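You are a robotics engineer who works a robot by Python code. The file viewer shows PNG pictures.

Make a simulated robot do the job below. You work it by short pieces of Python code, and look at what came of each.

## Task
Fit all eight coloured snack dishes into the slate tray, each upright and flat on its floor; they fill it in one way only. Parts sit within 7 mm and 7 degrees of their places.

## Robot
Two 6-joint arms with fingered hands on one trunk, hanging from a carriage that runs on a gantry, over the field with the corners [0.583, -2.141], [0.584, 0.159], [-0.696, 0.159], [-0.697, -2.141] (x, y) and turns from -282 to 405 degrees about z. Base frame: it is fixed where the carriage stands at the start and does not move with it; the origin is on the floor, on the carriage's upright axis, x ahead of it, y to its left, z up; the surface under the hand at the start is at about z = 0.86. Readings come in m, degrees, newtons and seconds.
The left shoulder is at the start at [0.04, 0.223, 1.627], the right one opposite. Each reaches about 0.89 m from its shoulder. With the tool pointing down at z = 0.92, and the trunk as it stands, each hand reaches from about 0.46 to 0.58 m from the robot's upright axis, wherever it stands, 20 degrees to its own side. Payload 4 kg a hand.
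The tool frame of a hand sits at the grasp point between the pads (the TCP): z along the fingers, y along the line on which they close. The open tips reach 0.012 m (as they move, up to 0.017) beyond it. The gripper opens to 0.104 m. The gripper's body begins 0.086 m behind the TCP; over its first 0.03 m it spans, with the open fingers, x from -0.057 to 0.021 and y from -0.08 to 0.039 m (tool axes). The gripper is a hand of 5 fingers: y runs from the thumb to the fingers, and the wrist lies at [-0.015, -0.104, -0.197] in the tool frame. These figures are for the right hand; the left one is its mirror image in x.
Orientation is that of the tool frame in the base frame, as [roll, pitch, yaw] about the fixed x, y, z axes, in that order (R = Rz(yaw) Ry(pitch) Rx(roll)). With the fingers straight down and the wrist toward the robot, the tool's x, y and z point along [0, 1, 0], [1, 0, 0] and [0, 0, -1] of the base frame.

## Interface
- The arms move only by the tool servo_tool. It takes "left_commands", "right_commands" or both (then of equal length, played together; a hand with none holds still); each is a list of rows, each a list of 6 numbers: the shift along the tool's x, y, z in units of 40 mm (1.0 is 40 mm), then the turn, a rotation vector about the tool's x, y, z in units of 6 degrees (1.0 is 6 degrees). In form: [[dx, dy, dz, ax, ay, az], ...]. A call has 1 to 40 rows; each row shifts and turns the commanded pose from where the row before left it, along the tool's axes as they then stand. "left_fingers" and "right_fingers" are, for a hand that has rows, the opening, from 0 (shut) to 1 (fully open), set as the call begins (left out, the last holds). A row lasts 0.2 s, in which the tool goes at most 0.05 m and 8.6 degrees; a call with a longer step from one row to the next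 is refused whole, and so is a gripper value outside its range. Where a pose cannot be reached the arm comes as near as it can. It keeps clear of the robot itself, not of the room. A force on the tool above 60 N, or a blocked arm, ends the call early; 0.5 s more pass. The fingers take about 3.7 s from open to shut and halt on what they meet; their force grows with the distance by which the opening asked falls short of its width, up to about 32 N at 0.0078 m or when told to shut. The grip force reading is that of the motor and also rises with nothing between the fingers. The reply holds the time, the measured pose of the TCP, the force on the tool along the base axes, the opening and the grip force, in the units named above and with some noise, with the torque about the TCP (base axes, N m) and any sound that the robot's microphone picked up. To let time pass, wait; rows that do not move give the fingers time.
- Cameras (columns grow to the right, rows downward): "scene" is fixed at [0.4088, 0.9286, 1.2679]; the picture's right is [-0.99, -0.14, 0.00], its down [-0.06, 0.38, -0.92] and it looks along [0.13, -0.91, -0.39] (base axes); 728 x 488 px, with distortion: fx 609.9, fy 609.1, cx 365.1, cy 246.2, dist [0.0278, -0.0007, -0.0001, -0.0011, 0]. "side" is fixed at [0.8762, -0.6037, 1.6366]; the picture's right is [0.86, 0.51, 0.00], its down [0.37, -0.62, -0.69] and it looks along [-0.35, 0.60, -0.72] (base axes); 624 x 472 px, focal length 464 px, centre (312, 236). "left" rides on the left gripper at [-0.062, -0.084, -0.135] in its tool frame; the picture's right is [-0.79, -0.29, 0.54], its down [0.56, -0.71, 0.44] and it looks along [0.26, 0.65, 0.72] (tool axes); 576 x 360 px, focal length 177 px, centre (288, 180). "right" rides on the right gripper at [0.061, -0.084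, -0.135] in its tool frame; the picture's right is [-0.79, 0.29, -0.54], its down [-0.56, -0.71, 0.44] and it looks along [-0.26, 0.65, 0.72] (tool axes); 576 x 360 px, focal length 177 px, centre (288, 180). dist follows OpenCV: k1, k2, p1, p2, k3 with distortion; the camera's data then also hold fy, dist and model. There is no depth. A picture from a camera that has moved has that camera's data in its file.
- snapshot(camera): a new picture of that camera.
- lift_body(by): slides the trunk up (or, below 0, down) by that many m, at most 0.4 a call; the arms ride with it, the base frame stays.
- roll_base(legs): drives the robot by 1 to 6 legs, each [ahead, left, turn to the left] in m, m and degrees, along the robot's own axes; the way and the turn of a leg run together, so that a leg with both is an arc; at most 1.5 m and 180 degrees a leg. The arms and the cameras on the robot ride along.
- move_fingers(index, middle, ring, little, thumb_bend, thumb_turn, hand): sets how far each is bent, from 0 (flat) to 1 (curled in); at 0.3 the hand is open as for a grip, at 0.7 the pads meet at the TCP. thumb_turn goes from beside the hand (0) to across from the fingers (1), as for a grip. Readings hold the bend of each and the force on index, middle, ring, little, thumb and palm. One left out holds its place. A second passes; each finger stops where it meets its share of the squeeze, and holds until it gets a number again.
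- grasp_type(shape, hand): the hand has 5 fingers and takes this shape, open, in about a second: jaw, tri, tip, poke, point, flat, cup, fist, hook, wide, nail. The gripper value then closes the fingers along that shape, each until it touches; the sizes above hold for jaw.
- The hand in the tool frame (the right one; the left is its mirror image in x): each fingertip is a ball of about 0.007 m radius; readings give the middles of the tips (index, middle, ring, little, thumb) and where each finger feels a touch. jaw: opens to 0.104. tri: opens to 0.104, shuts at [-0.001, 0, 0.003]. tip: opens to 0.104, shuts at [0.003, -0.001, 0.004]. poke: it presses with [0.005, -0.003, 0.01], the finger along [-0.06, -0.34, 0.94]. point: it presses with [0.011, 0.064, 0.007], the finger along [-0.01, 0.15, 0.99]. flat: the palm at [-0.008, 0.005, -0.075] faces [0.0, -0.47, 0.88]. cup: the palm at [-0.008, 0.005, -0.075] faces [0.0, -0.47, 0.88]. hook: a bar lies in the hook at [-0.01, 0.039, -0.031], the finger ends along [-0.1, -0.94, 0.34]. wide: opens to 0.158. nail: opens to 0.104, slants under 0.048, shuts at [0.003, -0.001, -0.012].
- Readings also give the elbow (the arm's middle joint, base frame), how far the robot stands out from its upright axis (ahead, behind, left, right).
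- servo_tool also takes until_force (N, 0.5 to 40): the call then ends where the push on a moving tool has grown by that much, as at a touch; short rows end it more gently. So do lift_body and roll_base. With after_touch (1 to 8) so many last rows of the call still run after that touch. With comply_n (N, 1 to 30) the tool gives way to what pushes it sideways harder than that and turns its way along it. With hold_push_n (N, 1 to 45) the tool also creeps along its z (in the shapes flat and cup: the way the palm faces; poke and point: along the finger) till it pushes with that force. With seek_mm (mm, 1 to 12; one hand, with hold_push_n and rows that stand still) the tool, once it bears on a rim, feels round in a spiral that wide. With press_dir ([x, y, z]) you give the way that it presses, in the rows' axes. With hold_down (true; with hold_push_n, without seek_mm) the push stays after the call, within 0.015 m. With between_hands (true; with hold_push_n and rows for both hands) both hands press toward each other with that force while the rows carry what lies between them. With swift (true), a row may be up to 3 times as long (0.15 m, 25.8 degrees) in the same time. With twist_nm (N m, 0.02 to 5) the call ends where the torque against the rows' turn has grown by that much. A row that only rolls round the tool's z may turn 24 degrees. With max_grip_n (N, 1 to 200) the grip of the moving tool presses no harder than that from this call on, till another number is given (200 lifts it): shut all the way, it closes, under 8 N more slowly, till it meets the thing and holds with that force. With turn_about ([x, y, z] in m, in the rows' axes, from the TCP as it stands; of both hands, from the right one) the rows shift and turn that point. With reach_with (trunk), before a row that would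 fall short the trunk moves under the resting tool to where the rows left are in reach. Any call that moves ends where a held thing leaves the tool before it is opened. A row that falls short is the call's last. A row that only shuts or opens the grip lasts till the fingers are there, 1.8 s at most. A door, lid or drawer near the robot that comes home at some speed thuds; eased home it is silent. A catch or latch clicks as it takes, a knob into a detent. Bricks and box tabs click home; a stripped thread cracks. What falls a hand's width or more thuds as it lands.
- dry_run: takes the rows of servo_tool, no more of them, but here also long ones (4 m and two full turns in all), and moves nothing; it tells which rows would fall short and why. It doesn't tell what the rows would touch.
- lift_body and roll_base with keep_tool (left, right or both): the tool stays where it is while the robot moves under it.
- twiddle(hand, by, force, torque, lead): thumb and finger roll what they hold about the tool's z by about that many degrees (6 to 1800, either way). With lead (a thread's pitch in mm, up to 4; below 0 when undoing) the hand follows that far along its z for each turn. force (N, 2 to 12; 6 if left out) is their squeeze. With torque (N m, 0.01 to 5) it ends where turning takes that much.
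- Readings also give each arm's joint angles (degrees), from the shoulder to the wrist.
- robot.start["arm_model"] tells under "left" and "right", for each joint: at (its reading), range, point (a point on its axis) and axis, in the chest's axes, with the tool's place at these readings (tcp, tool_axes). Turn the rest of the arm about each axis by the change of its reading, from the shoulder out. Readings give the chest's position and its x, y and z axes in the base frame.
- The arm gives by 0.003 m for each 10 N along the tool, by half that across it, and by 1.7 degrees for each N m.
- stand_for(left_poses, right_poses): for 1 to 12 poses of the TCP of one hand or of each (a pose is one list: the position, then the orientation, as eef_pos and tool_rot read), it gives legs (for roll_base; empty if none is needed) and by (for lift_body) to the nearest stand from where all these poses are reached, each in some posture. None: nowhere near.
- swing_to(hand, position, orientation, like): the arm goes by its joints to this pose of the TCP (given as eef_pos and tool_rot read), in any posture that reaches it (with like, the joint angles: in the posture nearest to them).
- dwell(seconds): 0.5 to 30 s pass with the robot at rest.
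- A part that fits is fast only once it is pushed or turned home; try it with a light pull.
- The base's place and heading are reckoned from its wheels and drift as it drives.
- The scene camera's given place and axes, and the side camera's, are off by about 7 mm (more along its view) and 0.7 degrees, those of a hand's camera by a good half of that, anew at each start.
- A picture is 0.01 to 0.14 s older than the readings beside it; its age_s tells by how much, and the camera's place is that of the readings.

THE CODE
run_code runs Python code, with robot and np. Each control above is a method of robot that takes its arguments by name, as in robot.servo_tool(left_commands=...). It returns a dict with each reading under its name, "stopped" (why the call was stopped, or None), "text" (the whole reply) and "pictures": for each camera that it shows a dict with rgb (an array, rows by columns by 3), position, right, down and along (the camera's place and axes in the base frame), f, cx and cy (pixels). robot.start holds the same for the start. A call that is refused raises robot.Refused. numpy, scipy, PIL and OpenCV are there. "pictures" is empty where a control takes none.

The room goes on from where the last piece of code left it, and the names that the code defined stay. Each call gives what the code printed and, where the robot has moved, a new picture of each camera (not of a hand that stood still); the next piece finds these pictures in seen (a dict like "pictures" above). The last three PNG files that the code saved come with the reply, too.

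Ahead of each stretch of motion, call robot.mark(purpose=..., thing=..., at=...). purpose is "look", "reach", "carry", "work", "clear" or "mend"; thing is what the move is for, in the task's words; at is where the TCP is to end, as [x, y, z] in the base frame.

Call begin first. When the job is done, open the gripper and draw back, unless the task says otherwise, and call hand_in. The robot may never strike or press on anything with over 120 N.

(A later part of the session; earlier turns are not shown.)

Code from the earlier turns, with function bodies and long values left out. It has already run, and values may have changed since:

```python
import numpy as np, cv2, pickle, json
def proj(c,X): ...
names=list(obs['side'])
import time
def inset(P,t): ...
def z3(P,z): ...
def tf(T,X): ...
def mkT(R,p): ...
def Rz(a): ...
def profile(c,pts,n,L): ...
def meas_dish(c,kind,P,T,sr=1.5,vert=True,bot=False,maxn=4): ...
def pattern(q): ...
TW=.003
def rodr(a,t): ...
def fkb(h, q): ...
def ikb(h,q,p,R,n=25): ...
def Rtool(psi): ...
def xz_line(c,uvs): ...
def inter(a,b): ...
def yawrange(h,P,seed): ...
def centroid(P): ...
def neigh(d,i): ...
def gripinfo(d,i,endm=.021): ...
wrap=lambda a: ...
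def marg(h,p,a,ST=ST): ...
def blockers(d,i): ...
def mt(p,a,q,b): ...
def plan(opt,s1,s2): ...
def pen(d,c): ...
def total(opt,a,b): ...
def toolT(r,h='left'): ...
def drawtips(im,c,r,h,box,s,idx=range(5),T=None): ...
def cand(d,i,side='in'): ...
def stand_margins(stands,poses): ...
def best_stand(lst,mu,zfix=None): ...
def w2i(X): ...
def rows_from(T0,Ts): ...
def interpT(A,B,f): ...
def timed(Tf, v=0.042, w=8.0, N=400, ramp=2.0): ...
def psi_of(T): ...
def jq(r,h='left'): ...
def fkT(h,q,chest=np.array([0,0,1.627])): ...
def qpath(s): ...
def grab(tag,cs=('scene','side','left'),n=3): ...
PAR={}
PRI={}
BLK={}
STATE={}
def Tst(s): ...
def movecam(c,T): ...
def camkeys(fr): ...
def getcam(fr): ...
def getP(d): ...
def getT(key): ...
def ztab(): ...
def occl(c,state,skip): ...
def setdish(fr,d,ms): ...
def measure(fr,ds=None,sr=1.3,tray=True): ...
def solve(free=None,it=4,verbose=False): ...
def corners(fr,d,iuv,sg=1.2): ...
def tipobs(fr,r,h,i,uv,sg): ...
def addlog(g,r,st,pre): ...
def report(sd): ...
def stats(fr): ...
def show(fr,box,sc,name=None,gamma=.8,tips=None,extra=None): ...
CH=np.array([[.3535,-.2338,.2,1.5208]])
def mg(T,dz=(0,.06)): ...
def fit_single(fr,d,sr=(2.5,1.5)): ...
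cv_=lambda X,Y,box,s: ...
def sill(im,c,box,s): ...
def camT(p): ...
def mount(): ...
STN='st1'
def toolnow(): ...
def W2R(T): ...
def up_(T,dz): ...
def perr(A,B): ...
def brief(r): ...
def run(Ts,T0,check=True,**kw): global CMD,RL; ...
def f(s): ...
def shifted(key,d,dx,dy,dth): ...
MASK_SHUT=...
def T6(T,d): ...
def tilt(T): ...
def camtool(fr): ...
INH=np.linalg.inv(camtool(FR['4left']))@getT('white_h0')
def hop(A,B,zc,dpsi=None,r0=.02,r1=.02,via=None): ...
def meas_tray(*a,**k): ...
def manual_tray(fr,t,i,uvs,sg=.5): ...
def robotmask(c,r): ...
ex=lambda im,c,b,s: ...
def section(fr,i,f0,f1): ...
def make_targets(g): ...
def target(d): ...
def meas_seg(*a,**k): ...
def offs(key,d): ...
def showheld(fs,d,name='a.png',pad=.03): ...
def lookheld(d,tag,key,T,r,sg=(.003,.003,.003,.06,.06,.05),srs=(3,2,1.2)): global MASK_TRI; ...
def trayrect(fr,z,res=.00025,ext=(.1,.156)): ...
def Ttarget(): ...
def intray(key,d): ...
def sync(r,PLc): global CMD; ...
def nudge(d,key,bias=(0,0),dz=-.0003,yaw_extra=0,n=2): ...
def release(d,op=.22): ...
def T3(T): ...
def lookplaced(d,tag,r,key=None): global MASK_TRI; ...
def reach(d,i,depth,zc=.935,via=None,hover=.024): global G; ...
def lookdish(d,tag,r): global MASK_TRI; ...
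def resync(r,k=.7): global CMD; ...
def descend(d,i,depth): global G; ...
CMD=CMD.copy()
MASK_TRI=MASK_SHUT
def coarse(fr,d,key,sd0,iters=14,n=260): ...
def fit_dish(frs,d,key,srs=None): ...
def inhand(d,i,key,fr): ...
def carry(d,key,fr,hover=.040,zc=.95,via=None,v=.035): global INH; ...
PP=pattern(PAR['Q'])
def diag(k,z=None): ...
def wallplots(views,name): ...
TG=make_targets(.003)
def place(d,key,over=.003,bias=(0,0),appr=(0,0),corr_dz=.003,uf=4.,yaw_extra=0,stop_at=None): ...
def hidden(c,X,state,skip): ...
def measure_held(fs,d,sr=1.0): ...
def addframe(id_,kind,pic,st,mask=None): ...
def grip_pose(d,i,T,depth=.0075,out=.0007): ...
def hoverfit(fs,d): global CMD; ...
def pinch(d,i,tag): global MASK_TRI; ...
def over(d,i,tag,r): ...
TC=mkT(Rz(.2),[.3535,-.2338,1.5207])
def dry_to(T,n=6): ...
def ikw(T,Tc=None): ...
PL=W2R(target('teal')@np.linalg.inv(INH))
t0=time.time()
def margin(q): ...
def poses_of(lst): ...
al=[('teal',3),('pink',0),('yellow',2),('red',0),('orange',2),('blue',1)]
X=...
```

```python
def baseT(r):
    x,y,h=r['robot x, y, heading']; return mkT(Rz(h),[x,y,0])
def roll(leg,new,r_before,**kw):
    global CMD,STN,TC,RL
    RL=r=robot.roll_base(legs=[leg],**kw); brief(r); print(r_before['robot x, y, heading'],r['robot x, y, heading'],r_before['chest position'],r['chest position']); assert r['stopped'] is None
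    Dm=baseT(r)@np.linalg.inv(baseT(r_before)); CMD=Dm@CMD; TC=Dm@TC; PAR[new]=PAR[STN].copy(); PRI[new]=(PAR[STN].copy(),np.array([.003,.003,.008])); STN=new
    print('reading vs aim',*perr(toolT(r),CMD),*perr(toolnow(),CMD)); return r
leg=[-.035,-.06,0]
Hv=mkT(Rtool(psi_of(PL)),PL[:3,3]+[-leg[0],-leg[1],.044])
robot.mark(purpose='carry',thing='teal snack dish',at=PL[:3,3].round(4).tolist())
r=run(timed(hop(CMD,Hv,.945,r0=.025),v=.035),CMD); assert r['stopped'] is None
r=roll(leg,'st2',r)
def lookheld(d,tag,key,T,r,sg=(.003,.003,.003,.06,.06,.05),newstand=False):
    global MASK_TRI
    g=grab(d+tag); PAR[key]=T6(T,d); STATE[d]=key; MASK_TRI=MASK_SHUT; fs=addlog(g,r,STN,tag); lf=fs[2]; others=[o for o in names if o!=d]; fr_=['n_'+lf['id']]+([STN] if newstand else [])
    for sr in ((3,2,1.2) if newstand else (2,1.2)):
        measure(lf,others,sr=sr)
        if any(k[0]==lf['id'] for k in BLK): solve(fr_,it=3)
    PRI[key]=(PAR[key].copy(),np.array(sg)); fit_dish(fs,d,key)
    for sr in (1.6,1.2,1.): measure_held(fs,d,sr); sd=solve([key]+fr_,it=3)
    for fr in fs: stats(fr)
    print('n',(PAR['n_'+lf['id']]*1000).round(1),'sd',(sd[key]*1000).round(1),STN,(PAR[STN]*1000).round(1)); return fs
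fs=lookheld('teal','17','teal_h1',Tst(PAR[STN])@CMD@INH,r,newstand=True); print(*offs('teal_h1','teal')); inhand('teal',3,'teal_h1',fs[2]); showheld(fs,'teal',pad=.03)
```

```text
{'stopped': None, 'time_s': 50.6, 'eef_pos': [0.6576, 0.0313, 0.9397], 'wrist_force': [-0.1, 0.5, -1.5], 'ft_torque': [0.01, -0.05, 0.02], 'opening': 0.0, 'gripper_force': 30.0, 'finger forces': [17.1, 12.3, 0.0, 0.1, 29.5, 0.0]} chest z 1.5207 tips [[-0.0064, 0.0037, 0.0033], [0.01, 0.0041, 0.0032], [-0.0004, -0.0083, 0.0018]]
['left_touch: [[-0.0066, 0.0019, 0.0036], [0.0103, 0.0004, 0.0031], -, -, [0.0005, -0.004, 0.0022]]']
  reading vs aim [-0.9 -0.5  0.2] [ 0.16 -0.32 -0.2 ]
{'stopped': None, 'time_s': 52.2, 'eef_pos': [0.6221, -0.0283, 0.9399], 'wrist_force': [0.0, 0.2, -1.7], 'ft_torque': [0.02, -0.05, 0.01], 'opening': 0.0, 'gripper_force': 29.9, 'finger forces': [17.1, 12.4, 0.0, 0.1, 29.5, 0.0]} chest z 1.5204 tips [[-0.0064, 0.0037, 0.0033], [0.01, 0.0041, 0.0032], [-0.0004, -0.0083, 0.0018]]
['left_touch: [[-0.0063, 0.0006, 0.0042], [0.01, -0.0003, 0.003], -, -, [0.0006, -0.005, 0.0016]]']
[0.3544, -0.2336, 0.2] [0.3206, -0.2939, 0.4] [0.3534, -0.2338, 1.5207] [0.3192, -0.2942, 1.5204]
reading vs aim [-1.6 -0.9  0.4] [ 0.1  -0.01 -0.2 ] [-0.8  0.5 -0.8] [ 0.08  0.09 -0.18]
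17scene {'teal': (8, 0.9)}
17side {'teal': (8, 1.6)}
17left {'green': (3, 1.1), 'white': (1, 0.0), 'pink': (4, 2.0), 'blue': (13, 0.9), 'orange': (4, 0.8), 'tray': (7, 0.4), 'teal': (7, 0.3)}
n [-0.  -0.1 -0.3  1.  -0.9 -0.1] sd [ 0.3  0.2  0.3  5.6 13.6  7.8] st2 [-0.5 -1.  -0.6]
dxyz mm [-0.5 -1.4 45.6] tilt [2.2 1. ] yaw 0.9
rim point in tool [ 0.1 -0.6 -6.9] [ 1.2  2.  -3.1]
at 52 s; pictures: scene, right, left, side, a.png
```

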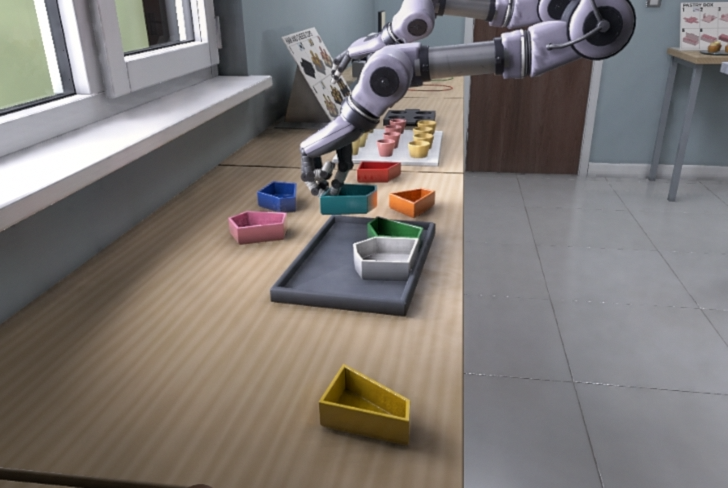

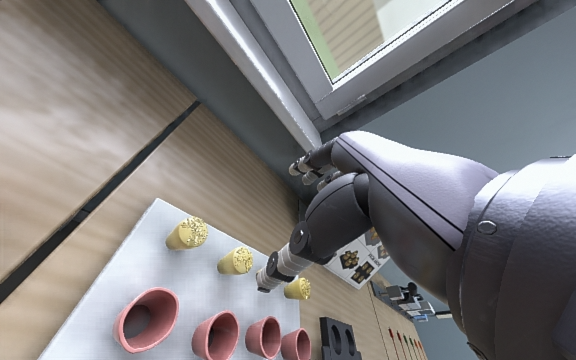

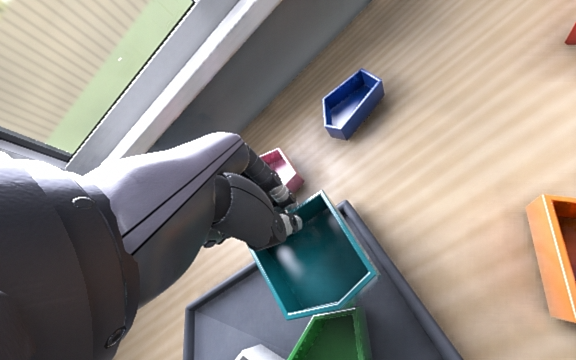

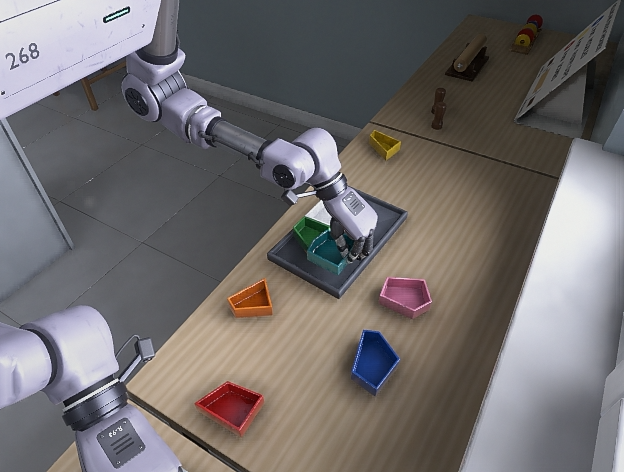

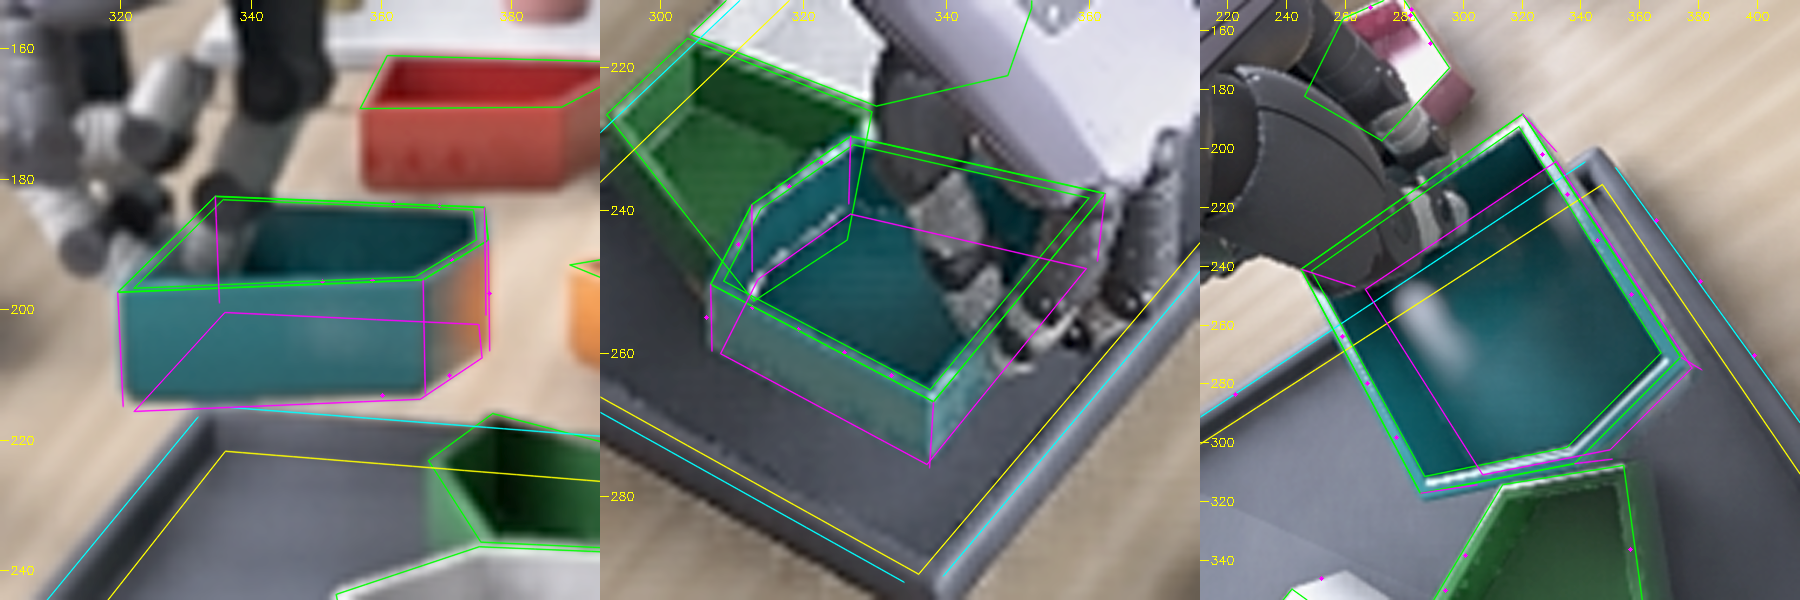

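```python
_md=meas_dish
def meas_dish(c,kind,P,T,sr=1.5,vert=True,bot=False,maxn=4):
    out=_md(c,kind,P,T,sr,vert,bot,maxn)
    if kind!='left': return out
    n=len(P); Po=tf(T,z3(P,0)); Pm=tf(T,z3(inset(P,TW/2),0)); Pi=tf(T,z3(inset(P,TW),0))
    for i in range(n):
        j=(i+1)%n
        if any(m[0]=='rim' and m[1]==i for m in out) or min((Po[i]-c['position'])@c['along'],(Po[j]-c['position'])@c['along'])<.03: continue
        for f0,f1 in ((.12,.5),(.5,.88)):
            f=np.linspace(f0,f1,14); fm=f.mean(); pts=proj(c,Pm[i]+f[:,None]*(Pm[j]-Pm[i])); d=pts[-1]-pts[0]; d/=np.linalg.norm(d); nn=np.array([-d[1],d[0]]); pm=proj(c,Pm[i]+fm*(Pm[j]-Pm[i]))[0]
            w=abs((proj(c,Po[i]+fm*(Po[j]-Po[i]))[0]-proj(c,Pi[i]+fm*(Pi[j]-Pi[i]))[0])@nn)
            if w<3.5: continue
            xs,v,V=profile(c,pts,nn,w/2+sr+1.5)
            if xs is None: continue
            gm=np.linalg.norm(np.gradient(v,axis=0),axis=1)*4; ss=np.arange(-sr,sr+.01,.05); sc=np.max([np.sqrt(np.interp(ss-ww/2,xs,gm)*np.interp(ss+ww/2,xs,gm)) for ww in (w,w+.3,w+.6)],0); wt=np.maximum(sc-.8*sc.max(),0); s=(ss*wt).sum()/wt.sum()
            if sc.max()>18 and abs(ss[np.argmax(sc)])<sr-.06: out.append(('rim',i,fm,pm+s*nn,nn,0,np.array([sc.max()]),w,0))
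    return out
for sr in (2.2,1.8,1.4):
    measure_held(fs,'teal',sr); sd=solve(['teal_h1','n_17left','st2']); print(*offs('teal_h1','teal'),(sd['teal_h1']*1000).round(1))
for fr in fs: stats(fr)
inhand('teal',3,'teal_h1',fs[2]); showheld(fs,'teal',pad=.008)
print([(m[0],m[1],round(float(v),1)) for m,v in zip(BLK['17scene','teal'][2],BLK['17scene','teal'][1]())])
```

```text
dxyz mm [-1.2 -1.6 45.9] tilt [2.  0.3] yaw 0.7 [ 0.2  0.2  0.3  5.9 10.7  6.6]
dxyz mm [-1.3 -1.6 45.9] tilt [2.  0.2] yaw 0.4 [ 0.2  0.2  0.3  5.5 10.7  6.8]
dxyz mm [-1.3 -1.7 46. ] tilt [2.  0.3] yaw 0.3 [0.2 0.2 0.2 5.4 9.2 5.8]
17scene {'teal': (12, 0.7)}
17side {'teal': (8, 1.9)}
17left {'green': (3, 1.4), 'white': (1, 0.3), 'pink': (4, 2.0), 'blue': (13, 0.9), 'orange': (4, 1.2), 'tray': (7, 0.4), 'teal': (12, 1.1)}
rim point in tool [-0.5 -1.6 -7.7] [ 0.4  1.8 -2.4]
[('rim', 0, 0.3), ('rim', 2, -1.2), ('rim', 2, -1.2), ('rim', 4, 0.0), ('rim', 4, -0.4), ('vert', 1, -1.0), ('bot', 0, 0.5), ('bot', 4, 0.3), ('bot', 4, 0.8), ('bot', 4, 0.8), ('bot', 4, 0.7), ('bot', 4, 0.4)]
at 52 s; pictures: a.png
```

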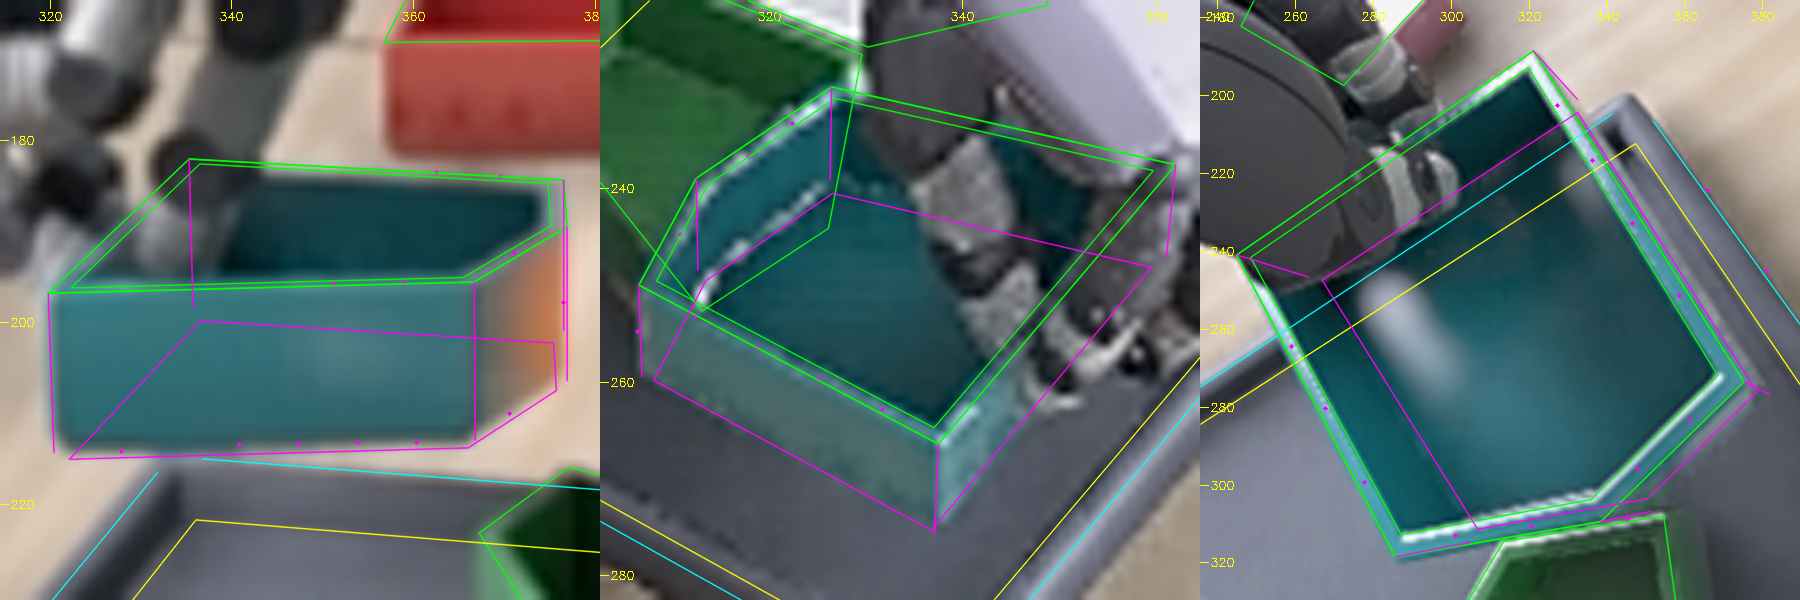

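```python
def down(d,i,tag,**k):
    r,Te=place(d,d+'_h1',**k); fs=lookheld(d,tag,d+'_h2',Te,r); print(*offs(d+'_h2',d)); inhand(d,i,d+'_h2',fs[2]); print(intray(d+'_h2',d)); showheld(fs,d,pad=.025); return r,fs
r,fs=down('teal',3,'18',appr=(-.0006,.001))
```

```text
{'stopped': "stopped in row 16 (left hand): the force on the tool changed by as much as was asked; the commanded pose now lies on the row's line, as far along as the tool got", 'time_s': 55.8, 'eef_pos': [0.6248, -0.025, 0.8936], 'wrist_force': [-0.4, 1.0, 0.9], 'ft_torque': [0.0, -0.05, -0.04], 'opening': 0.0, 'gripper_force': 29.8, 'finger forces': [17.2, 12.6, 0.0, 0.0, 30.1, 0.0]} chest z 1.5204 tips [[-0.0064, 0.0037, 0.0033], [0.01, 0.0041, 0.0032], [-0.0004, -0.0083, 0.0018]]
['left_touch: [[-0.0057, 0.0012, 0.0041], [0.0096, 0.0012, 0.0033], -, -, [-0.0003, -0.0045, 0.0023]]', "stopped in row 16 (left hand): the force on the tool changed by as much as was asked; the commanded pose now lies on the row's line, as far along as the tool got"]
  reading vs aim [-0.3  1.2  2.8] [ 0.19 -0.11 -0.49]
  vs place [-0.3  1.2 -0.2] [ 0.19 -0.11 -0.49] [0.1 0.4 0.3] [ 0.18  0.   -0.46]
18scene {'teal': (10, 1.2)}
18side {'teal': (8, 0.8)}
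18left {'green': (3, 1.8), 'pink': (3, 1.9), 'blue': (13, 1.1), 'tray': (4, 0.4), 'teal': (11, 0.4)}
n [ 0.4  0.5  0.2 -2.2 -2.  -2.1] sd [0.1 0.2 0.2 5.3 9.3 4.9] st2 [-0.3 -1.1 -0.1]
dxyz mm [ 0.6  0.7 -0.3] tilt [0.1 0.3] yaw 0.1
rim point in tool [ 0.  -1.4 -7.1] [ 0.8  1.8 -2.6]
[[  11.4  -68.5   -0.1]
 [   2.7 -106.8   -0.1]
 [  10.2 -138.    -0.2]
 [  84.3 -137.9   -0.6]
 [  84.2  -45.9   -0.4]]
at 56 s; pictures: scene, left, side, a.png
```

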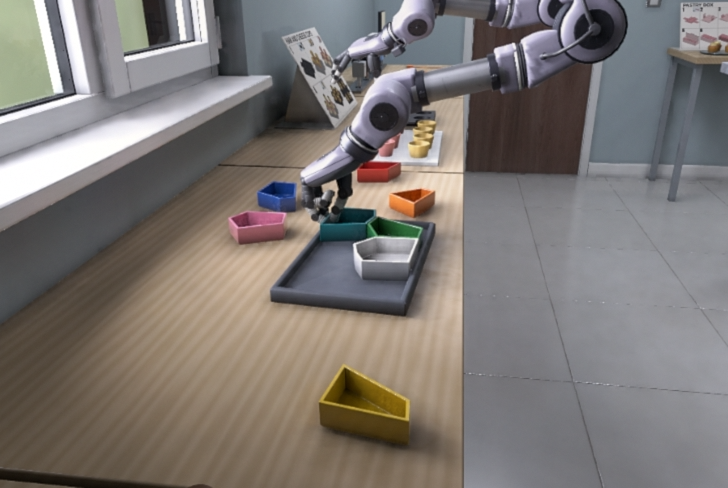

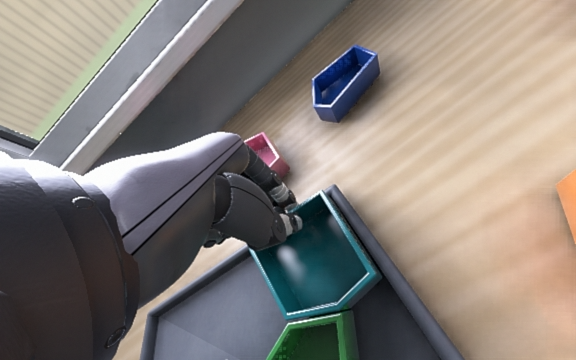

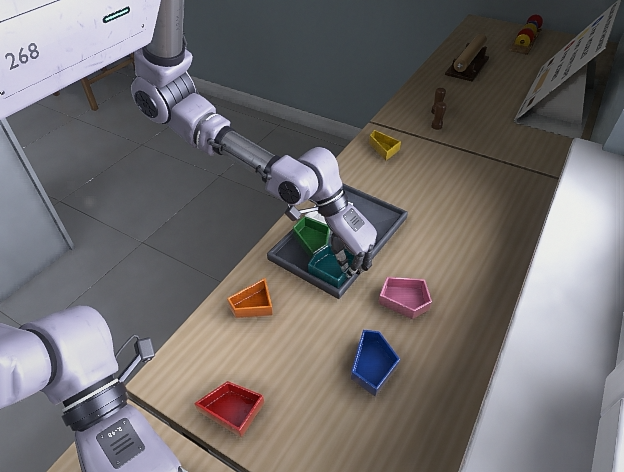

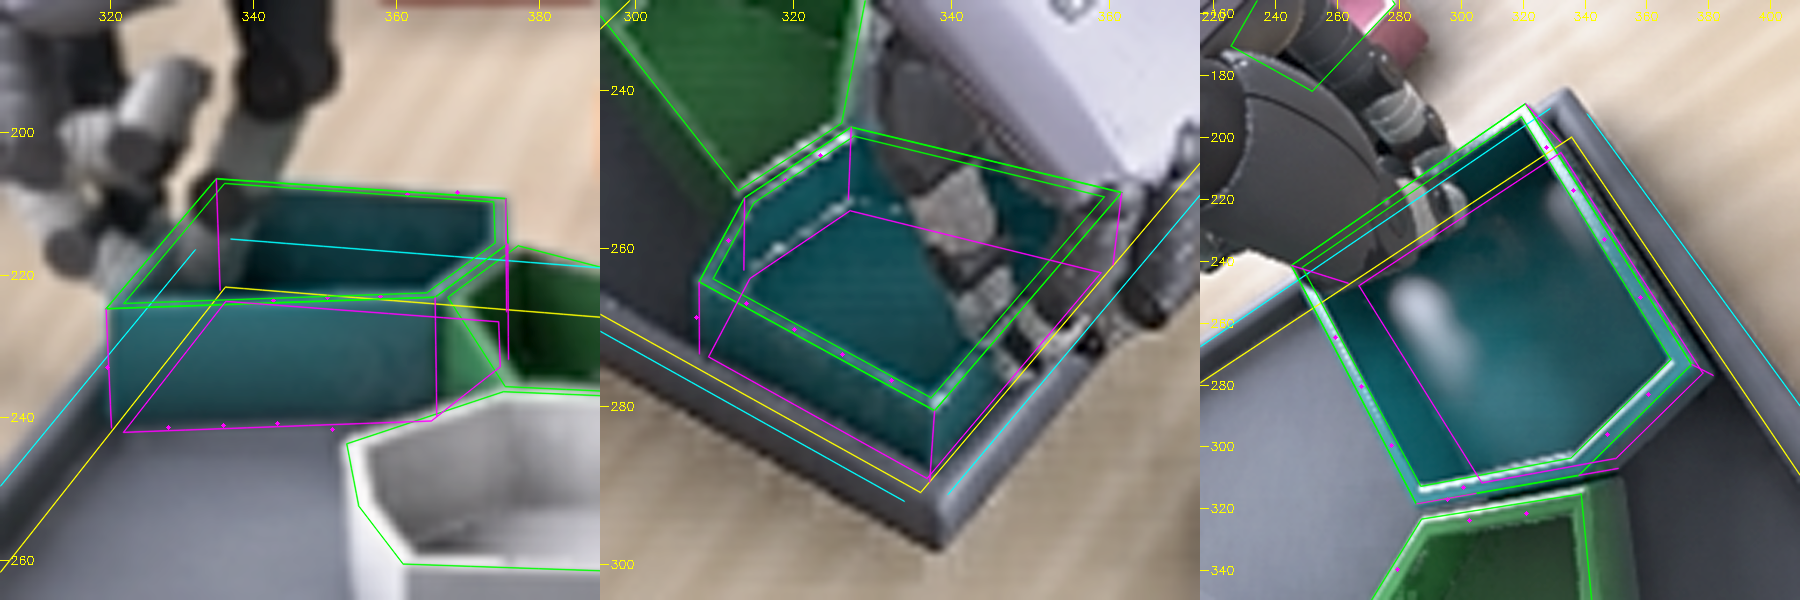

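```python
def unmoved(fs,d):
    o=[fit_single(fr,d) for fr in fs[:2]]; o=[tuple(map(float,a)) for a in o if a]; print(d,'check',o)
    assert any(abs(a[0])<1.5 and abs(a[1])<2 and a[3]>=5 for a in o)
r=release('teal'); fs=lookplaced('teal','19',r); unmoved(fs,'pink')
r=reach('pink',0,.009); fs=lookdish('pink','20',r); show(fs[2],(200,120,500,360),4,'a.png',tips=r,gamma=.8)
```

```text
{'stopped': None, 'time_s': 57.3, 'eef_pos': [0.6249, -0.025, 0.8935], 'wrist_force': [-0.4, -0.1, -0.2], 'ft_torque': [0.0, 0.03, -0.02], 'opening': 0.0231, 'gripper_force': 0.1, 'finger forces': [0.0, 0.0, 0.0, 0.1, 0.1, 0.1]} chest z 1.5204 tips [[-0.0078, 0.0183, 0.0032], [0.011, 0.0178, 0.0041], [-0.0003, -0.02, 0.0028]]
['left_mean force: [0.07, -0.23, 0.35]', 'right_mean force: [-0.13, -0.15, -0.01]']
  reading vs aim [-0.2  1.2 -0.4] [ 0.21 -0.01 -0.49]
19scene {'teal': (10, 1.0)}
19side {'teal': (7, 0.8)}
19left {'green': (2, 1.6), 'pink': (3, 1.7), 'blue': (13, 1.1), 'tray': (4, 0.5), 'teal': (10, 0.3)}
dxyz mm [0.5 0.7 0. ] tilt [0. 0.] yaw 0.2
pink check [(0.2, -0.3, 0.6, 8.0, 0.6), (-0.1, 0.2, 0.1, 7.0, 0.4)]
{'stopped': None, 'time_s': 60.5, 'eef_pos': [0.7484, -0.0478, 0.911], 'wrist_force': [0.0, 0.1, -0.6], 'ft_torque': [-0.02, 0.0, 0.01], 'opening': 0.0234, 'gripper_force': 0.0, 'finger forces': [0.1, 0.0, 0.0, 0.0, 0.1, 0.1]} chest z 1.5204 tips [[-0.0074, 0.021, 0.0041], [0.0097, 0.0208, 0.0038], [-0.0002, -0.0209, 0.0021]]
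  reading vs aim [-0.4  0.2  1.6] [ 0.1  -0.   -0.38]
cam vs aim [-0.   0.   1.1] [ 0.2   0.09 -0.42]
20scene (0.1, -0.6, 0.2, 7.0, 0.8)
20side None
20left (0.3, -2.1, -0.6, 13.0, 0.8)
at 60 s; pictures: scene, left, side, a.png
```

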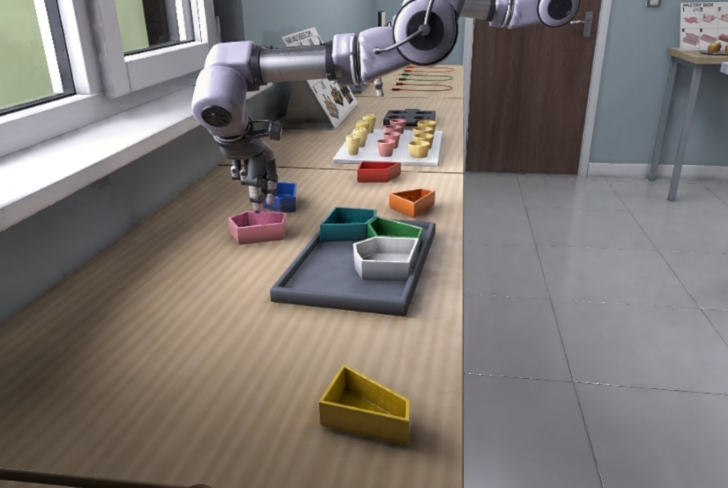

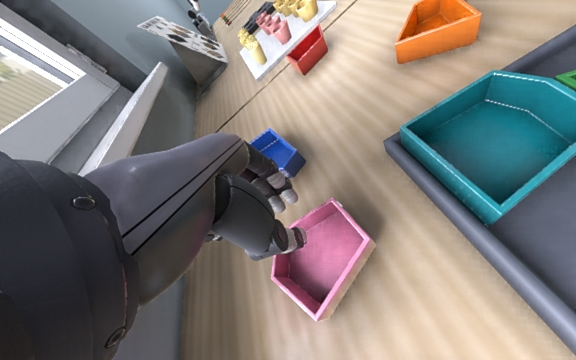

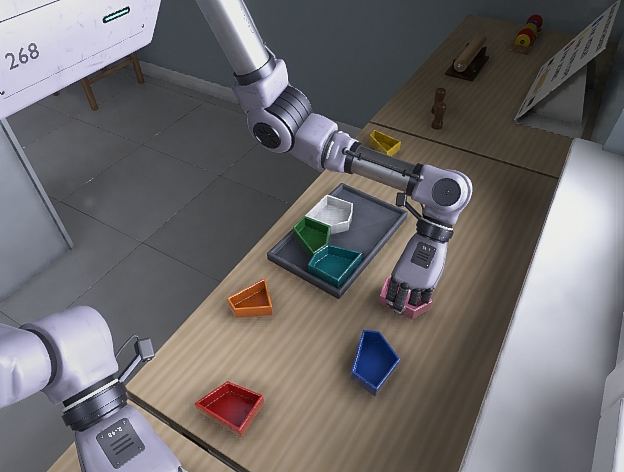

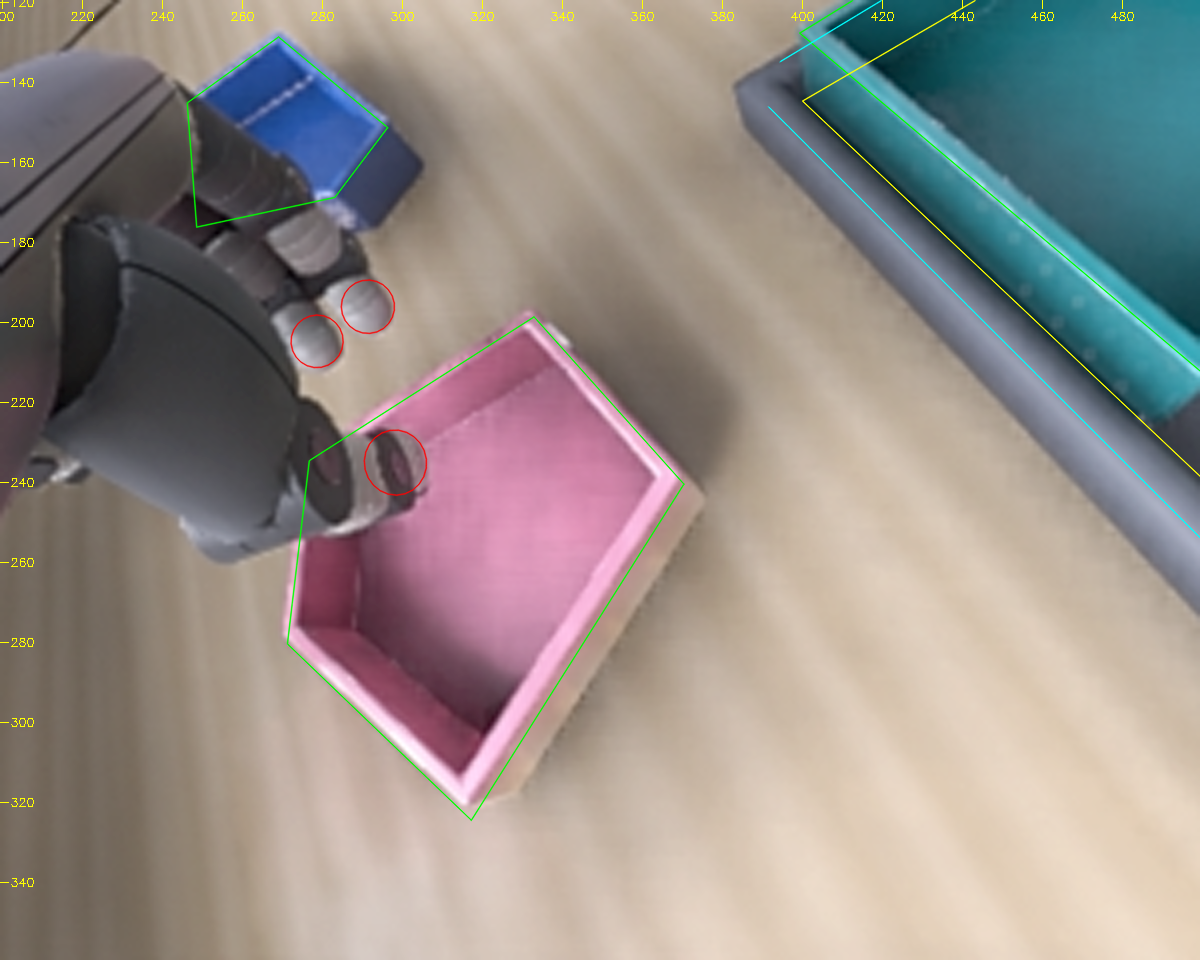

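```python
def hoverfit(fs,d,glob=True):
    global CMD,PP,TG
    lf=fs[2]
    for sr in (3.5,2): measure(lf,[d],sr=sr,tray=False); solve(['n_'+lf['id']],it=6)
    for sr in (1.8,1.2): measure(lf,sr=sr); solve(['n_'+lf['id']])
    for fr in fs[:2]:
        for o,k in fr['state'].items():
            if '_t' in k: measure_held([fr],o,1.0)
    if glob: sd=solve(it=3,verbose=True); report(sd); PP=pattern(PAR['Q']); TG=make_targets(.003)
    for fr in fs: stats(fr)
    for o,k in STATE.items():
        if '_t' in k: print(o,*offs(k,o))
    e=W2R(camtool(lf))[:3,3]-CMD[:3,3]; print('tool by picture',(e*1000).round(1)); CMD=CMD.copy(); CMD[:3,3]+=.5*e
hoverfit(fs,'pink')
r=descend('pink',0,.009); fs=pinch('pink',0,'21')
r=carry('pink','pink_h0',fs[2],hover=.042); fs=over('pink',0,'22',r)
```

```text
n 2407 mad 0.6085964219887834
zr [890.8] +- [0.4]
dim [ 3.  31.1] +- [0.1 0.1]
TR [547.8  78.6 -88.7  85.2 141.7   8.5  21.4  10.1] +- [0.4 0.4 1.2 0.2 0.3 0.2 0.2 0.1]
c_left [-1.1  0.2 -5.   5.9  1.4  5. ] +- [0.4 0.4 0.4 0.8 0.8 0.9]
st1 [ 0.1 -0.1  1.7] +- [0.5 0.6 1.2]
st2 [-0.5 -0.7  2.9] +- [0.7 0.7 1.4]
Q [ 85.9634 141.3922   3.5279]
extent [ 83.9442 138.8469] res 0.11283178219313739
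20scene {'teal': (18, 0.7), 'green': (10, 1.2), 'white': (26, 1.0)}
20side {'teal': (17, 0.9), 'green': (11, 1.6), 'white': (12, 0.5)}
20left {'pink': (14, 1.0), 'teal': (9, 1.6), 'blue': (5, 1.5), 'orange': (8, 0.7), 'red': (9, 1.3), 'tray': (3, 1.1)}
teal dxyz mm [0.4 1.2 0. ] tilt [0. 0.] yaw 0.2
green dxyz mm [0.7 0.2 0. ] tilt [0. 0.] yaw -0.7
white dxyz mm [ 0.  -0.5  0. ] tilt [0. 0.] yaw 0.4
tool by picture [0.  0.7 1.1]
{'stopped': None, 'time_s': 61.3, 'eef_pos': [0.748, -0.0505, 0.8859], 'wrist_force': [-0.2, 0.5, 0.3], 'ft_torque': [-0.05, -0.03, 0.0], 'opening': 0.0234, 'gripper_force': 0.0, 'finger forces': [0.0, 0.1, 0.1, 0.0, 0.0, 0.1]} chest z 1.5204 tips [[-0.0074, 0.021, 0.0041], [0.0097, 0.0208, 0.0038], [-0.0002, -0.0209, 0.0021]]
  reading vs aim [-0.7 -1.6  0.6] [ 0.2  -0.   -0.19]
{'stopped': None, 'time_s': 62.6, 'eef_pos': [0.749, -0.05, 0.8857], 'wrist_force': [0.1, 0.1, -0.5], 'ft_torque': [-0.01, 0.04, -0.01], 'opening': 0.0, 'gripper_force': 31.6, 'finger forces': [13.2, 9.7, 0.0, 0.1, 22.9, 0.0]} chest z 1.5204 tips [[-0.0058, 0.0048, 0.0036], [0.0104, 0.0039, 0.0032], [0.0001, -0.0079, 0.0034]]
['left_mean force: [0.05, -0.01, -0.1]', 'left_touch: [[-0.0061, 0.0013, 0.0037], [0.0099, 0.0008, 0.0031], -, -, [0.0005, -0.0026, 0.0033]]', 'right_mean force: [0.05, 0.09, -0.02]']
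  reading vs aim [ 0.3 -1.1  0.4] [ 0.3  -0.01 -0.19]
{'stopped': None, 'time_s': 63.6, 'eef_pos': [0.7491, -0.0503, 0.8858], 'wrist_force': [-0.9, 0.8, -0.8], 'ft_torque': [-0.03, 0.06, -0.05], 'opening': 0.0, 'gripper_force': 30.0, 'finger forces': [16.8, 12.9, 0.0, 0.0, 30.0, 0.1]} chest z 1.5204 tips [[-0.0058, 0.0048, 0.0036], [0.0104, 0.0039, 0.0032], [0.0002, -0.0067, 0.0026]]
['left_mean force: [-0.29, 0.68, 0.2]', 'left_touch: [[-0.0063, 0.0011, 0.0044], [0.0104, 0.0016, 0.0028], -, -, [0.0007, -0.003, 0.0032]]', 'right_mean force: [0.03, -0.15, -0.07]']
moved by pinch [ 0.2 -1.5  0.5  9.5  1.6 -7.9]
rim point in tool [-0.6 -0.9 -6.1] [ 0.3 -0.   0.3]
{'stopped': None, 'time_s': 69.1, 'eef_pos': [0.5929, 0.088, 0.9356], 'wrist_force': [0.8, 0.1, -1.9], 'ft_torque': [0.03, -0.04, 0.0], 'opening': 0.0, 'gripper_force': 29.8, 'finger forces': [16.6, 12.9, 0.0, 0.0, 29.5, 0.0]} chest z 1.5204 tips [[-0.006, 0.0046, 0.0051], [0.0104, 0.0039, 0.0032], [0.0002, -0.0067, 0.0026]]
['left_touch: [[-0.0065, 0.0015, 0.0045], [0.0097, 0.0016, 0.0035], -, -, [0.0001, -0.003, 0.0031]]']
  reading vs aim [ 0.6 -0.1 -1.3] [ 0.22  0.05 -0.23]
22scene {'pink': (11, 0.4)}
22side {'pink': (10, 0.5)}
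22left {'teal': (10, 2.8), 'green': (2, 3.3), 'white': (6, 0.9), 'tray': (6, 2.5), 'pink': (14, 0.6)}
n [-0.6  0.1 -0.9  0.1  1.1  1.5] sd [0.1 0.2 0.2 7.1 6.7 5.5] st2 [-0.5 -0.7  2.9]
dxyz mm [ 1.6 -0.8 40.6] tilt [-0.7  2.3] yaw 1.8
rim point in tool [-1.7 -1.1 -5.8] [ 1.2  2.  -1.9]
at 69 s; pictures: scene, left, side, a.png
```

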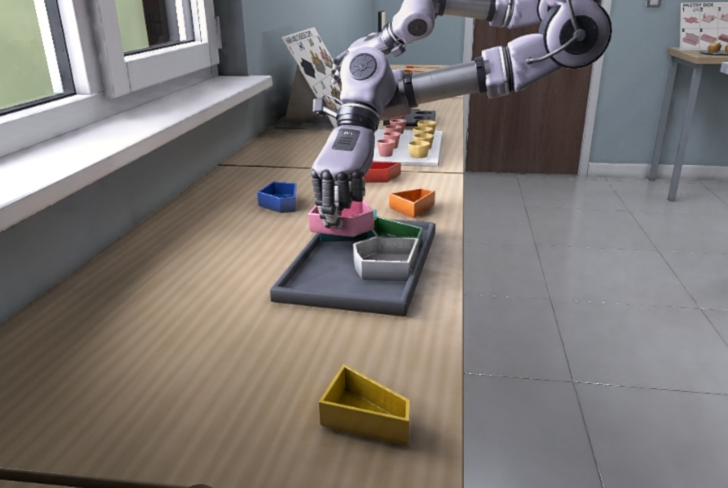

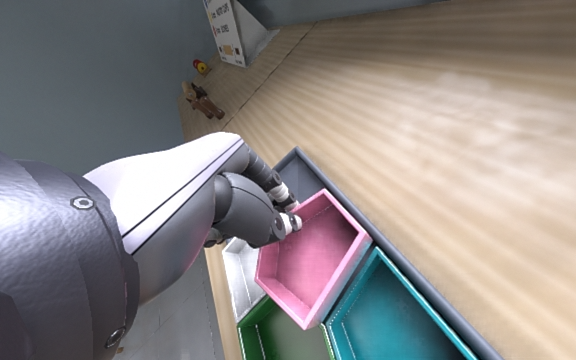

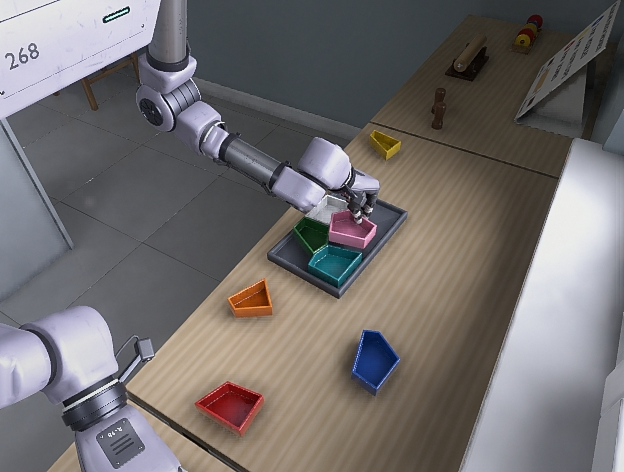

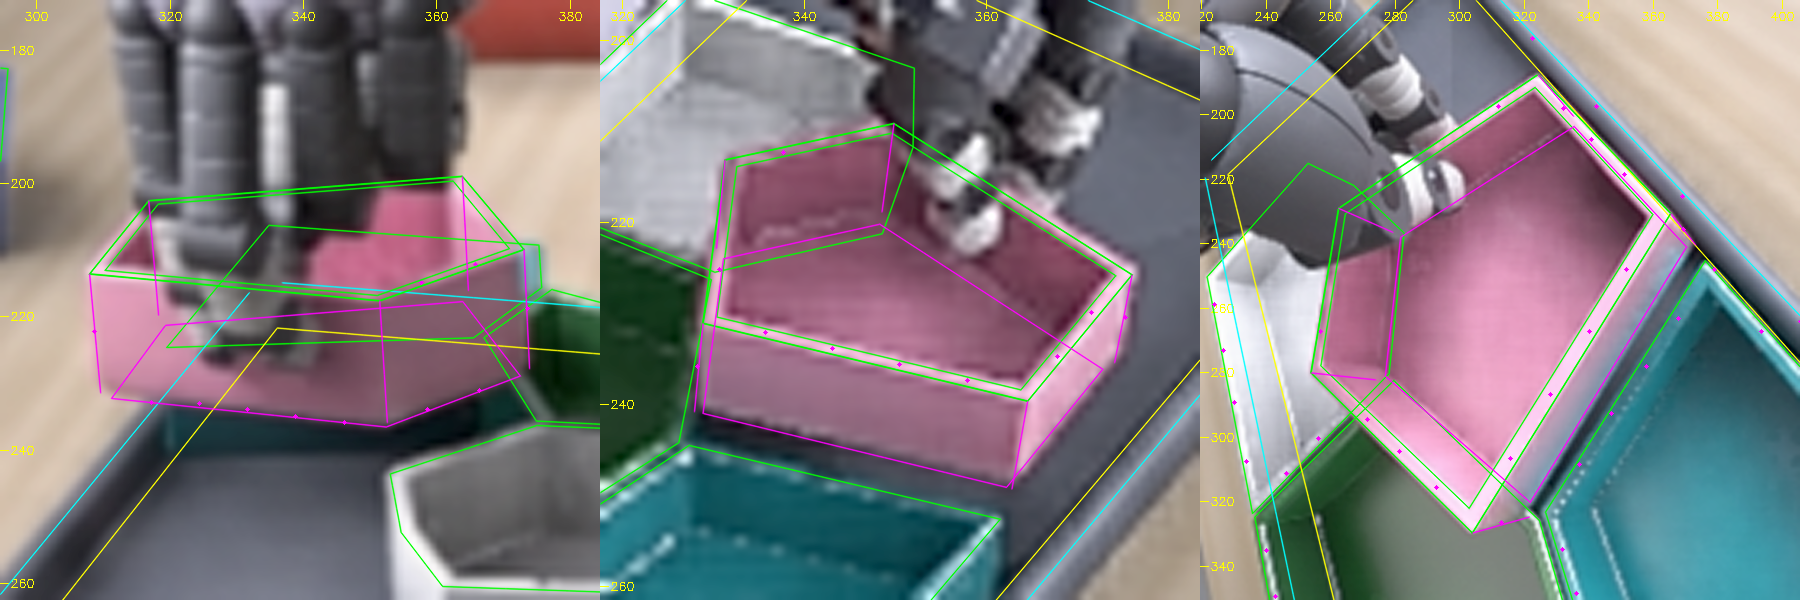

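```python
def refine(fs,d,key):
    global PP,TG
    for sr in (2,1.3):
        measure(fs[2],[o for o in names if o!=d],sr=sr); measure_held(fs,d,1.2); sd=solve(it=3)
    PP=pattern(PAR['Q']); TG=make_targets(.003); stats(fs[2]); print('c_left',(PAR['c_left']*1000).round(1),'n',(PAR['n_'+fs[2]['id']]*1000).round(1))
    for o,k in STATE.items():
        if '_t' in k or o==d: print(o,*offs(k,o))
def sep(A,B):
    best=-9
    for P,Q_ in ((A,B),(B,A)):
        e=np.roll(P,-1,0)-P; e/=np.linalg.norm(e,axis=1)[:,None]; N=np.c_[e[:,1],-e[:,0]]; best=max(best,((Q_@N.T).min(0)-np.sum(N*P,1)).max())
    return best
def gaps(d,T):
    Ti=np.linalg.inv(Ttarget()@mkT(Rz(180),[0,0,0])); A=tf(Ti@T,z3(getP(d),0))[:,:2]; o={'+x':.085-A[:,0].max(),'-x':.085+A[:,0].min(),'+y':.1402-A[:,1].max(),'-y':.1402+A[:,1].min()}
    for n_,k in STATE.items():
        if '_t' in k and n_!=d: o[n_]=sep(A,tf(Ti@getT(k),z3(getP(n_),0))[:,:2])
    return {k:round(float(v)*1000,2) for k,v in o.items() if v<.008}
def roomiest(d,lim=.0016):
    best=None
    for x in np.arange(-lim,lim+1e-9,.0002):
        for y in np.arange(-lim,lim+1e-9,.0002):
            T=target(d).copy(); T[:2,3]+=[x,y]; g=gaps(d,T); v=np.array([a+(.4 if k[0] in '+-' else 0) for k,a in g.items()]); s=-np.log(np.exp(-2*v).sum())
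            if best is None or s>best[0]: best=(s,np.array([x,y]),g)
    print('nominal',gaps(d,target(d)),'best',best[1]*1000,best[2]); return best[1]
refine(fs,'pink','pink_h1'); ap=roomiest('pink'); show(fs[2],(210,140,490,360),5,'a.png')
```

```text
extent [ 83.952 138.851] res 0.12437001488901922
22left {'teal': (10, 2.4), 'green': (3, 4.0), 'white': (6, 0.9), 'tray': (6, 2.1), 'pink': (14, 0.6)}
c_left [-1.2  0.3 -5.   5.8  1.4  5.1] n [-0.6 -0.2 -0.8 -0.1  1.1  1. ]
teal dxyz mm [0.5 1.4 0. ] tilt [0. 0.] yaw 0.0
green dxyz mm [0.8 0.4 0. ] tilt [0. 0.] yaw -0.9
white dxyz mm [ 0.1 -0.5  0. ] tilt [0. 0.] yaw 0.5
pink dxyz mm [ 1.7 -0.7 40.7] tilt [-0.6  2.1] yaw 1.8
nominal {'+x': 1.03, 'teal': 1.71, 'green': 1.71, 'white': 2.42} best [-0.2  0.8] {'+x': 1.3, 'teal': 2.54, 'green': 1.83, 'white': 1.74}
at 69 s; pictures: a.png
```

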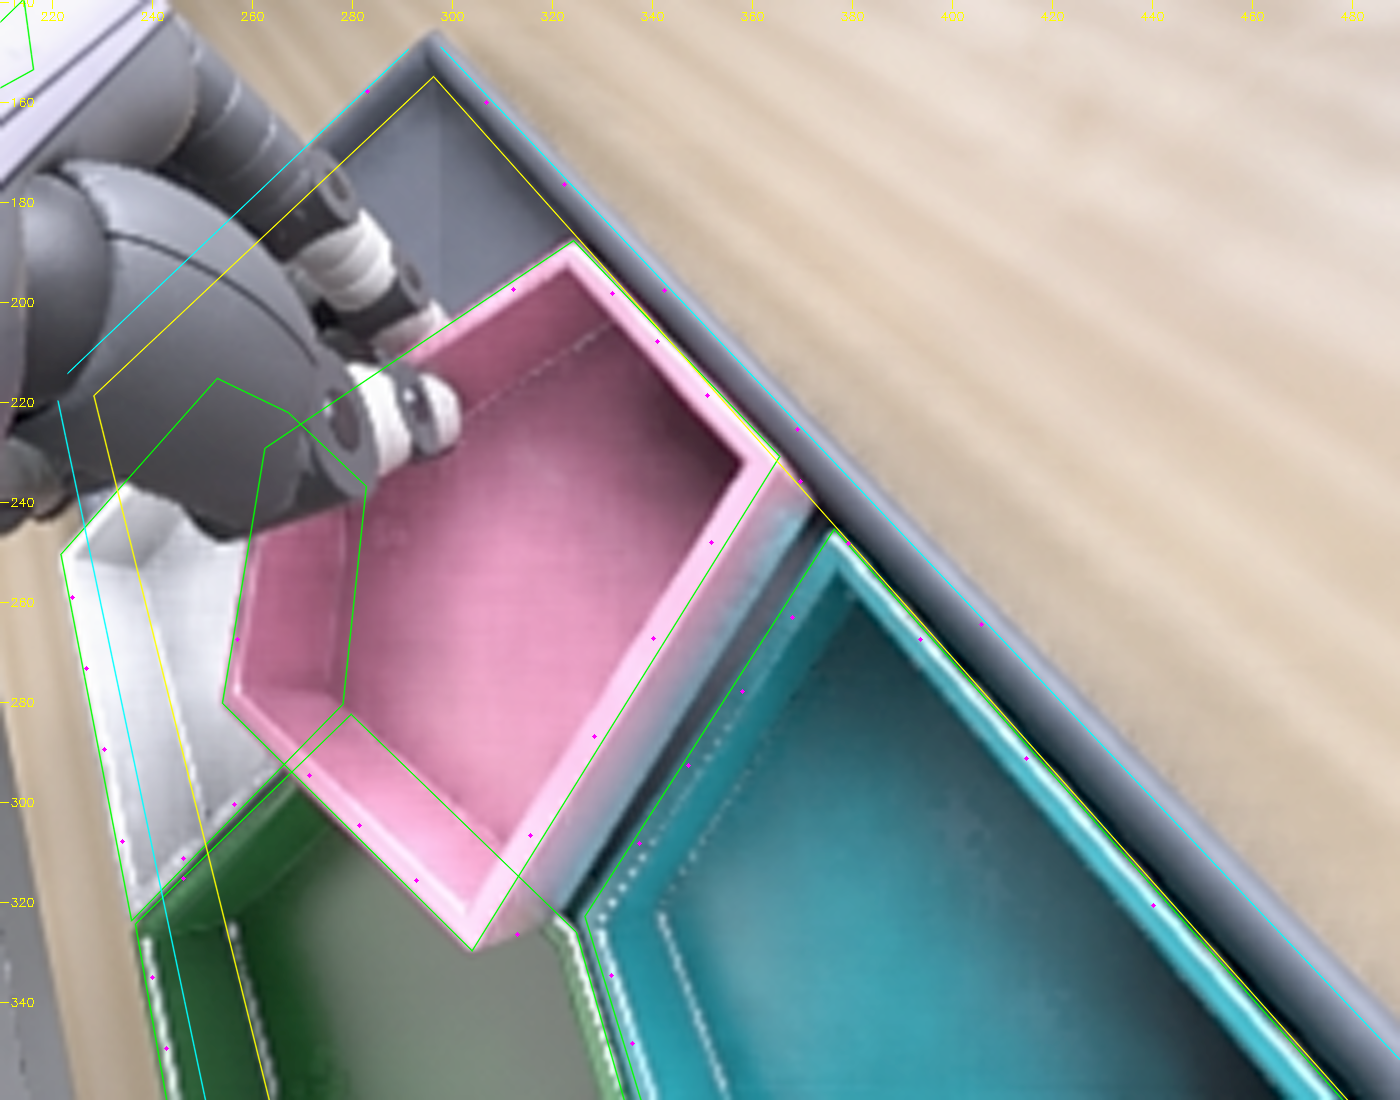

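```python
r,fs=down('pink',0,'23',appr=(-.0004,.0007),bias=(0,0))
```

```text
{'stopped': "stopped in row 14 (left hand): the force on the tool changed by as much as was asked; the commanded pose now lies on the row's line, as far along as the tool got", 'time_s': 72.6, 'eef_pos': [0.5918, 0.0881, 0.8955], 'wrist_force': [-0.2, 0.1, 1.2], 'ft_torque': [0.01, -0.01, -0.02], 'opening': 0.0, 'gripper_force': 29.6, 'finger forces': [16.8, 13.1, 0.1, 0.0, 30.2, 0.0]} chest z 1.5204 tips [[-0.0063, 0.0049, 0.004], [0.0104, 0.0039, 0.0032], [0.0002, -0.0067, 0.0026]]
['left_touch: [[-0.0055, 0.0007, 0.0045], [0.0105, 0.001, 0.0023], -, -, [-0.0001, -0.0032, 0.0028]]', "stopped in row 14 (left hand): the force on the tool changed by as much as was asked; the commanded pose now lies on the row's line, as far along as the tool got"]
  reading vs aim [-0.1 -0.6  1.7] [ 0.16 -0.13 -0.59]
  vs place [-0.1 -0.6 -1.3] [ 0.16 -0.13 -0.59] [-0.1  0.8 -3. ] [ 0.   -0.07 -0.5 ]
23scene {'pink': (5, 1.1)}
23side {'pink': (9, 0.6)}
23left {'teal': (4, 1.4), 'green': (4, 2.0), 'white': (7, 0.9), 'tray': (6, 0.9), 'pink': (12, 0.4)}
n [-0.1 -0.4 -1.7  0.8  0.7  1.9] sd [ 0.2  0.2  0.3 12.2  9.9  5.8] st2 [-0.4 -0.8  2.5]
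dxyz mm [ 0.7 -0.3  1.1] tilt [-0.8  0.1] yaw 0.0
rim point in tool [-1.7 -1.3 -6.2] [ 1.9  1.8 -2.2]
[[ 84.7   5.8   0.8]
 [ 12.8  17.5   0.6]
 [-13.6 -17.6   1. ]
 [ 11.4 -67.    1.7]
 [ 84.7 -44.4   1.4]]
at 73 s; pictures: scene, left, side, a.png
```

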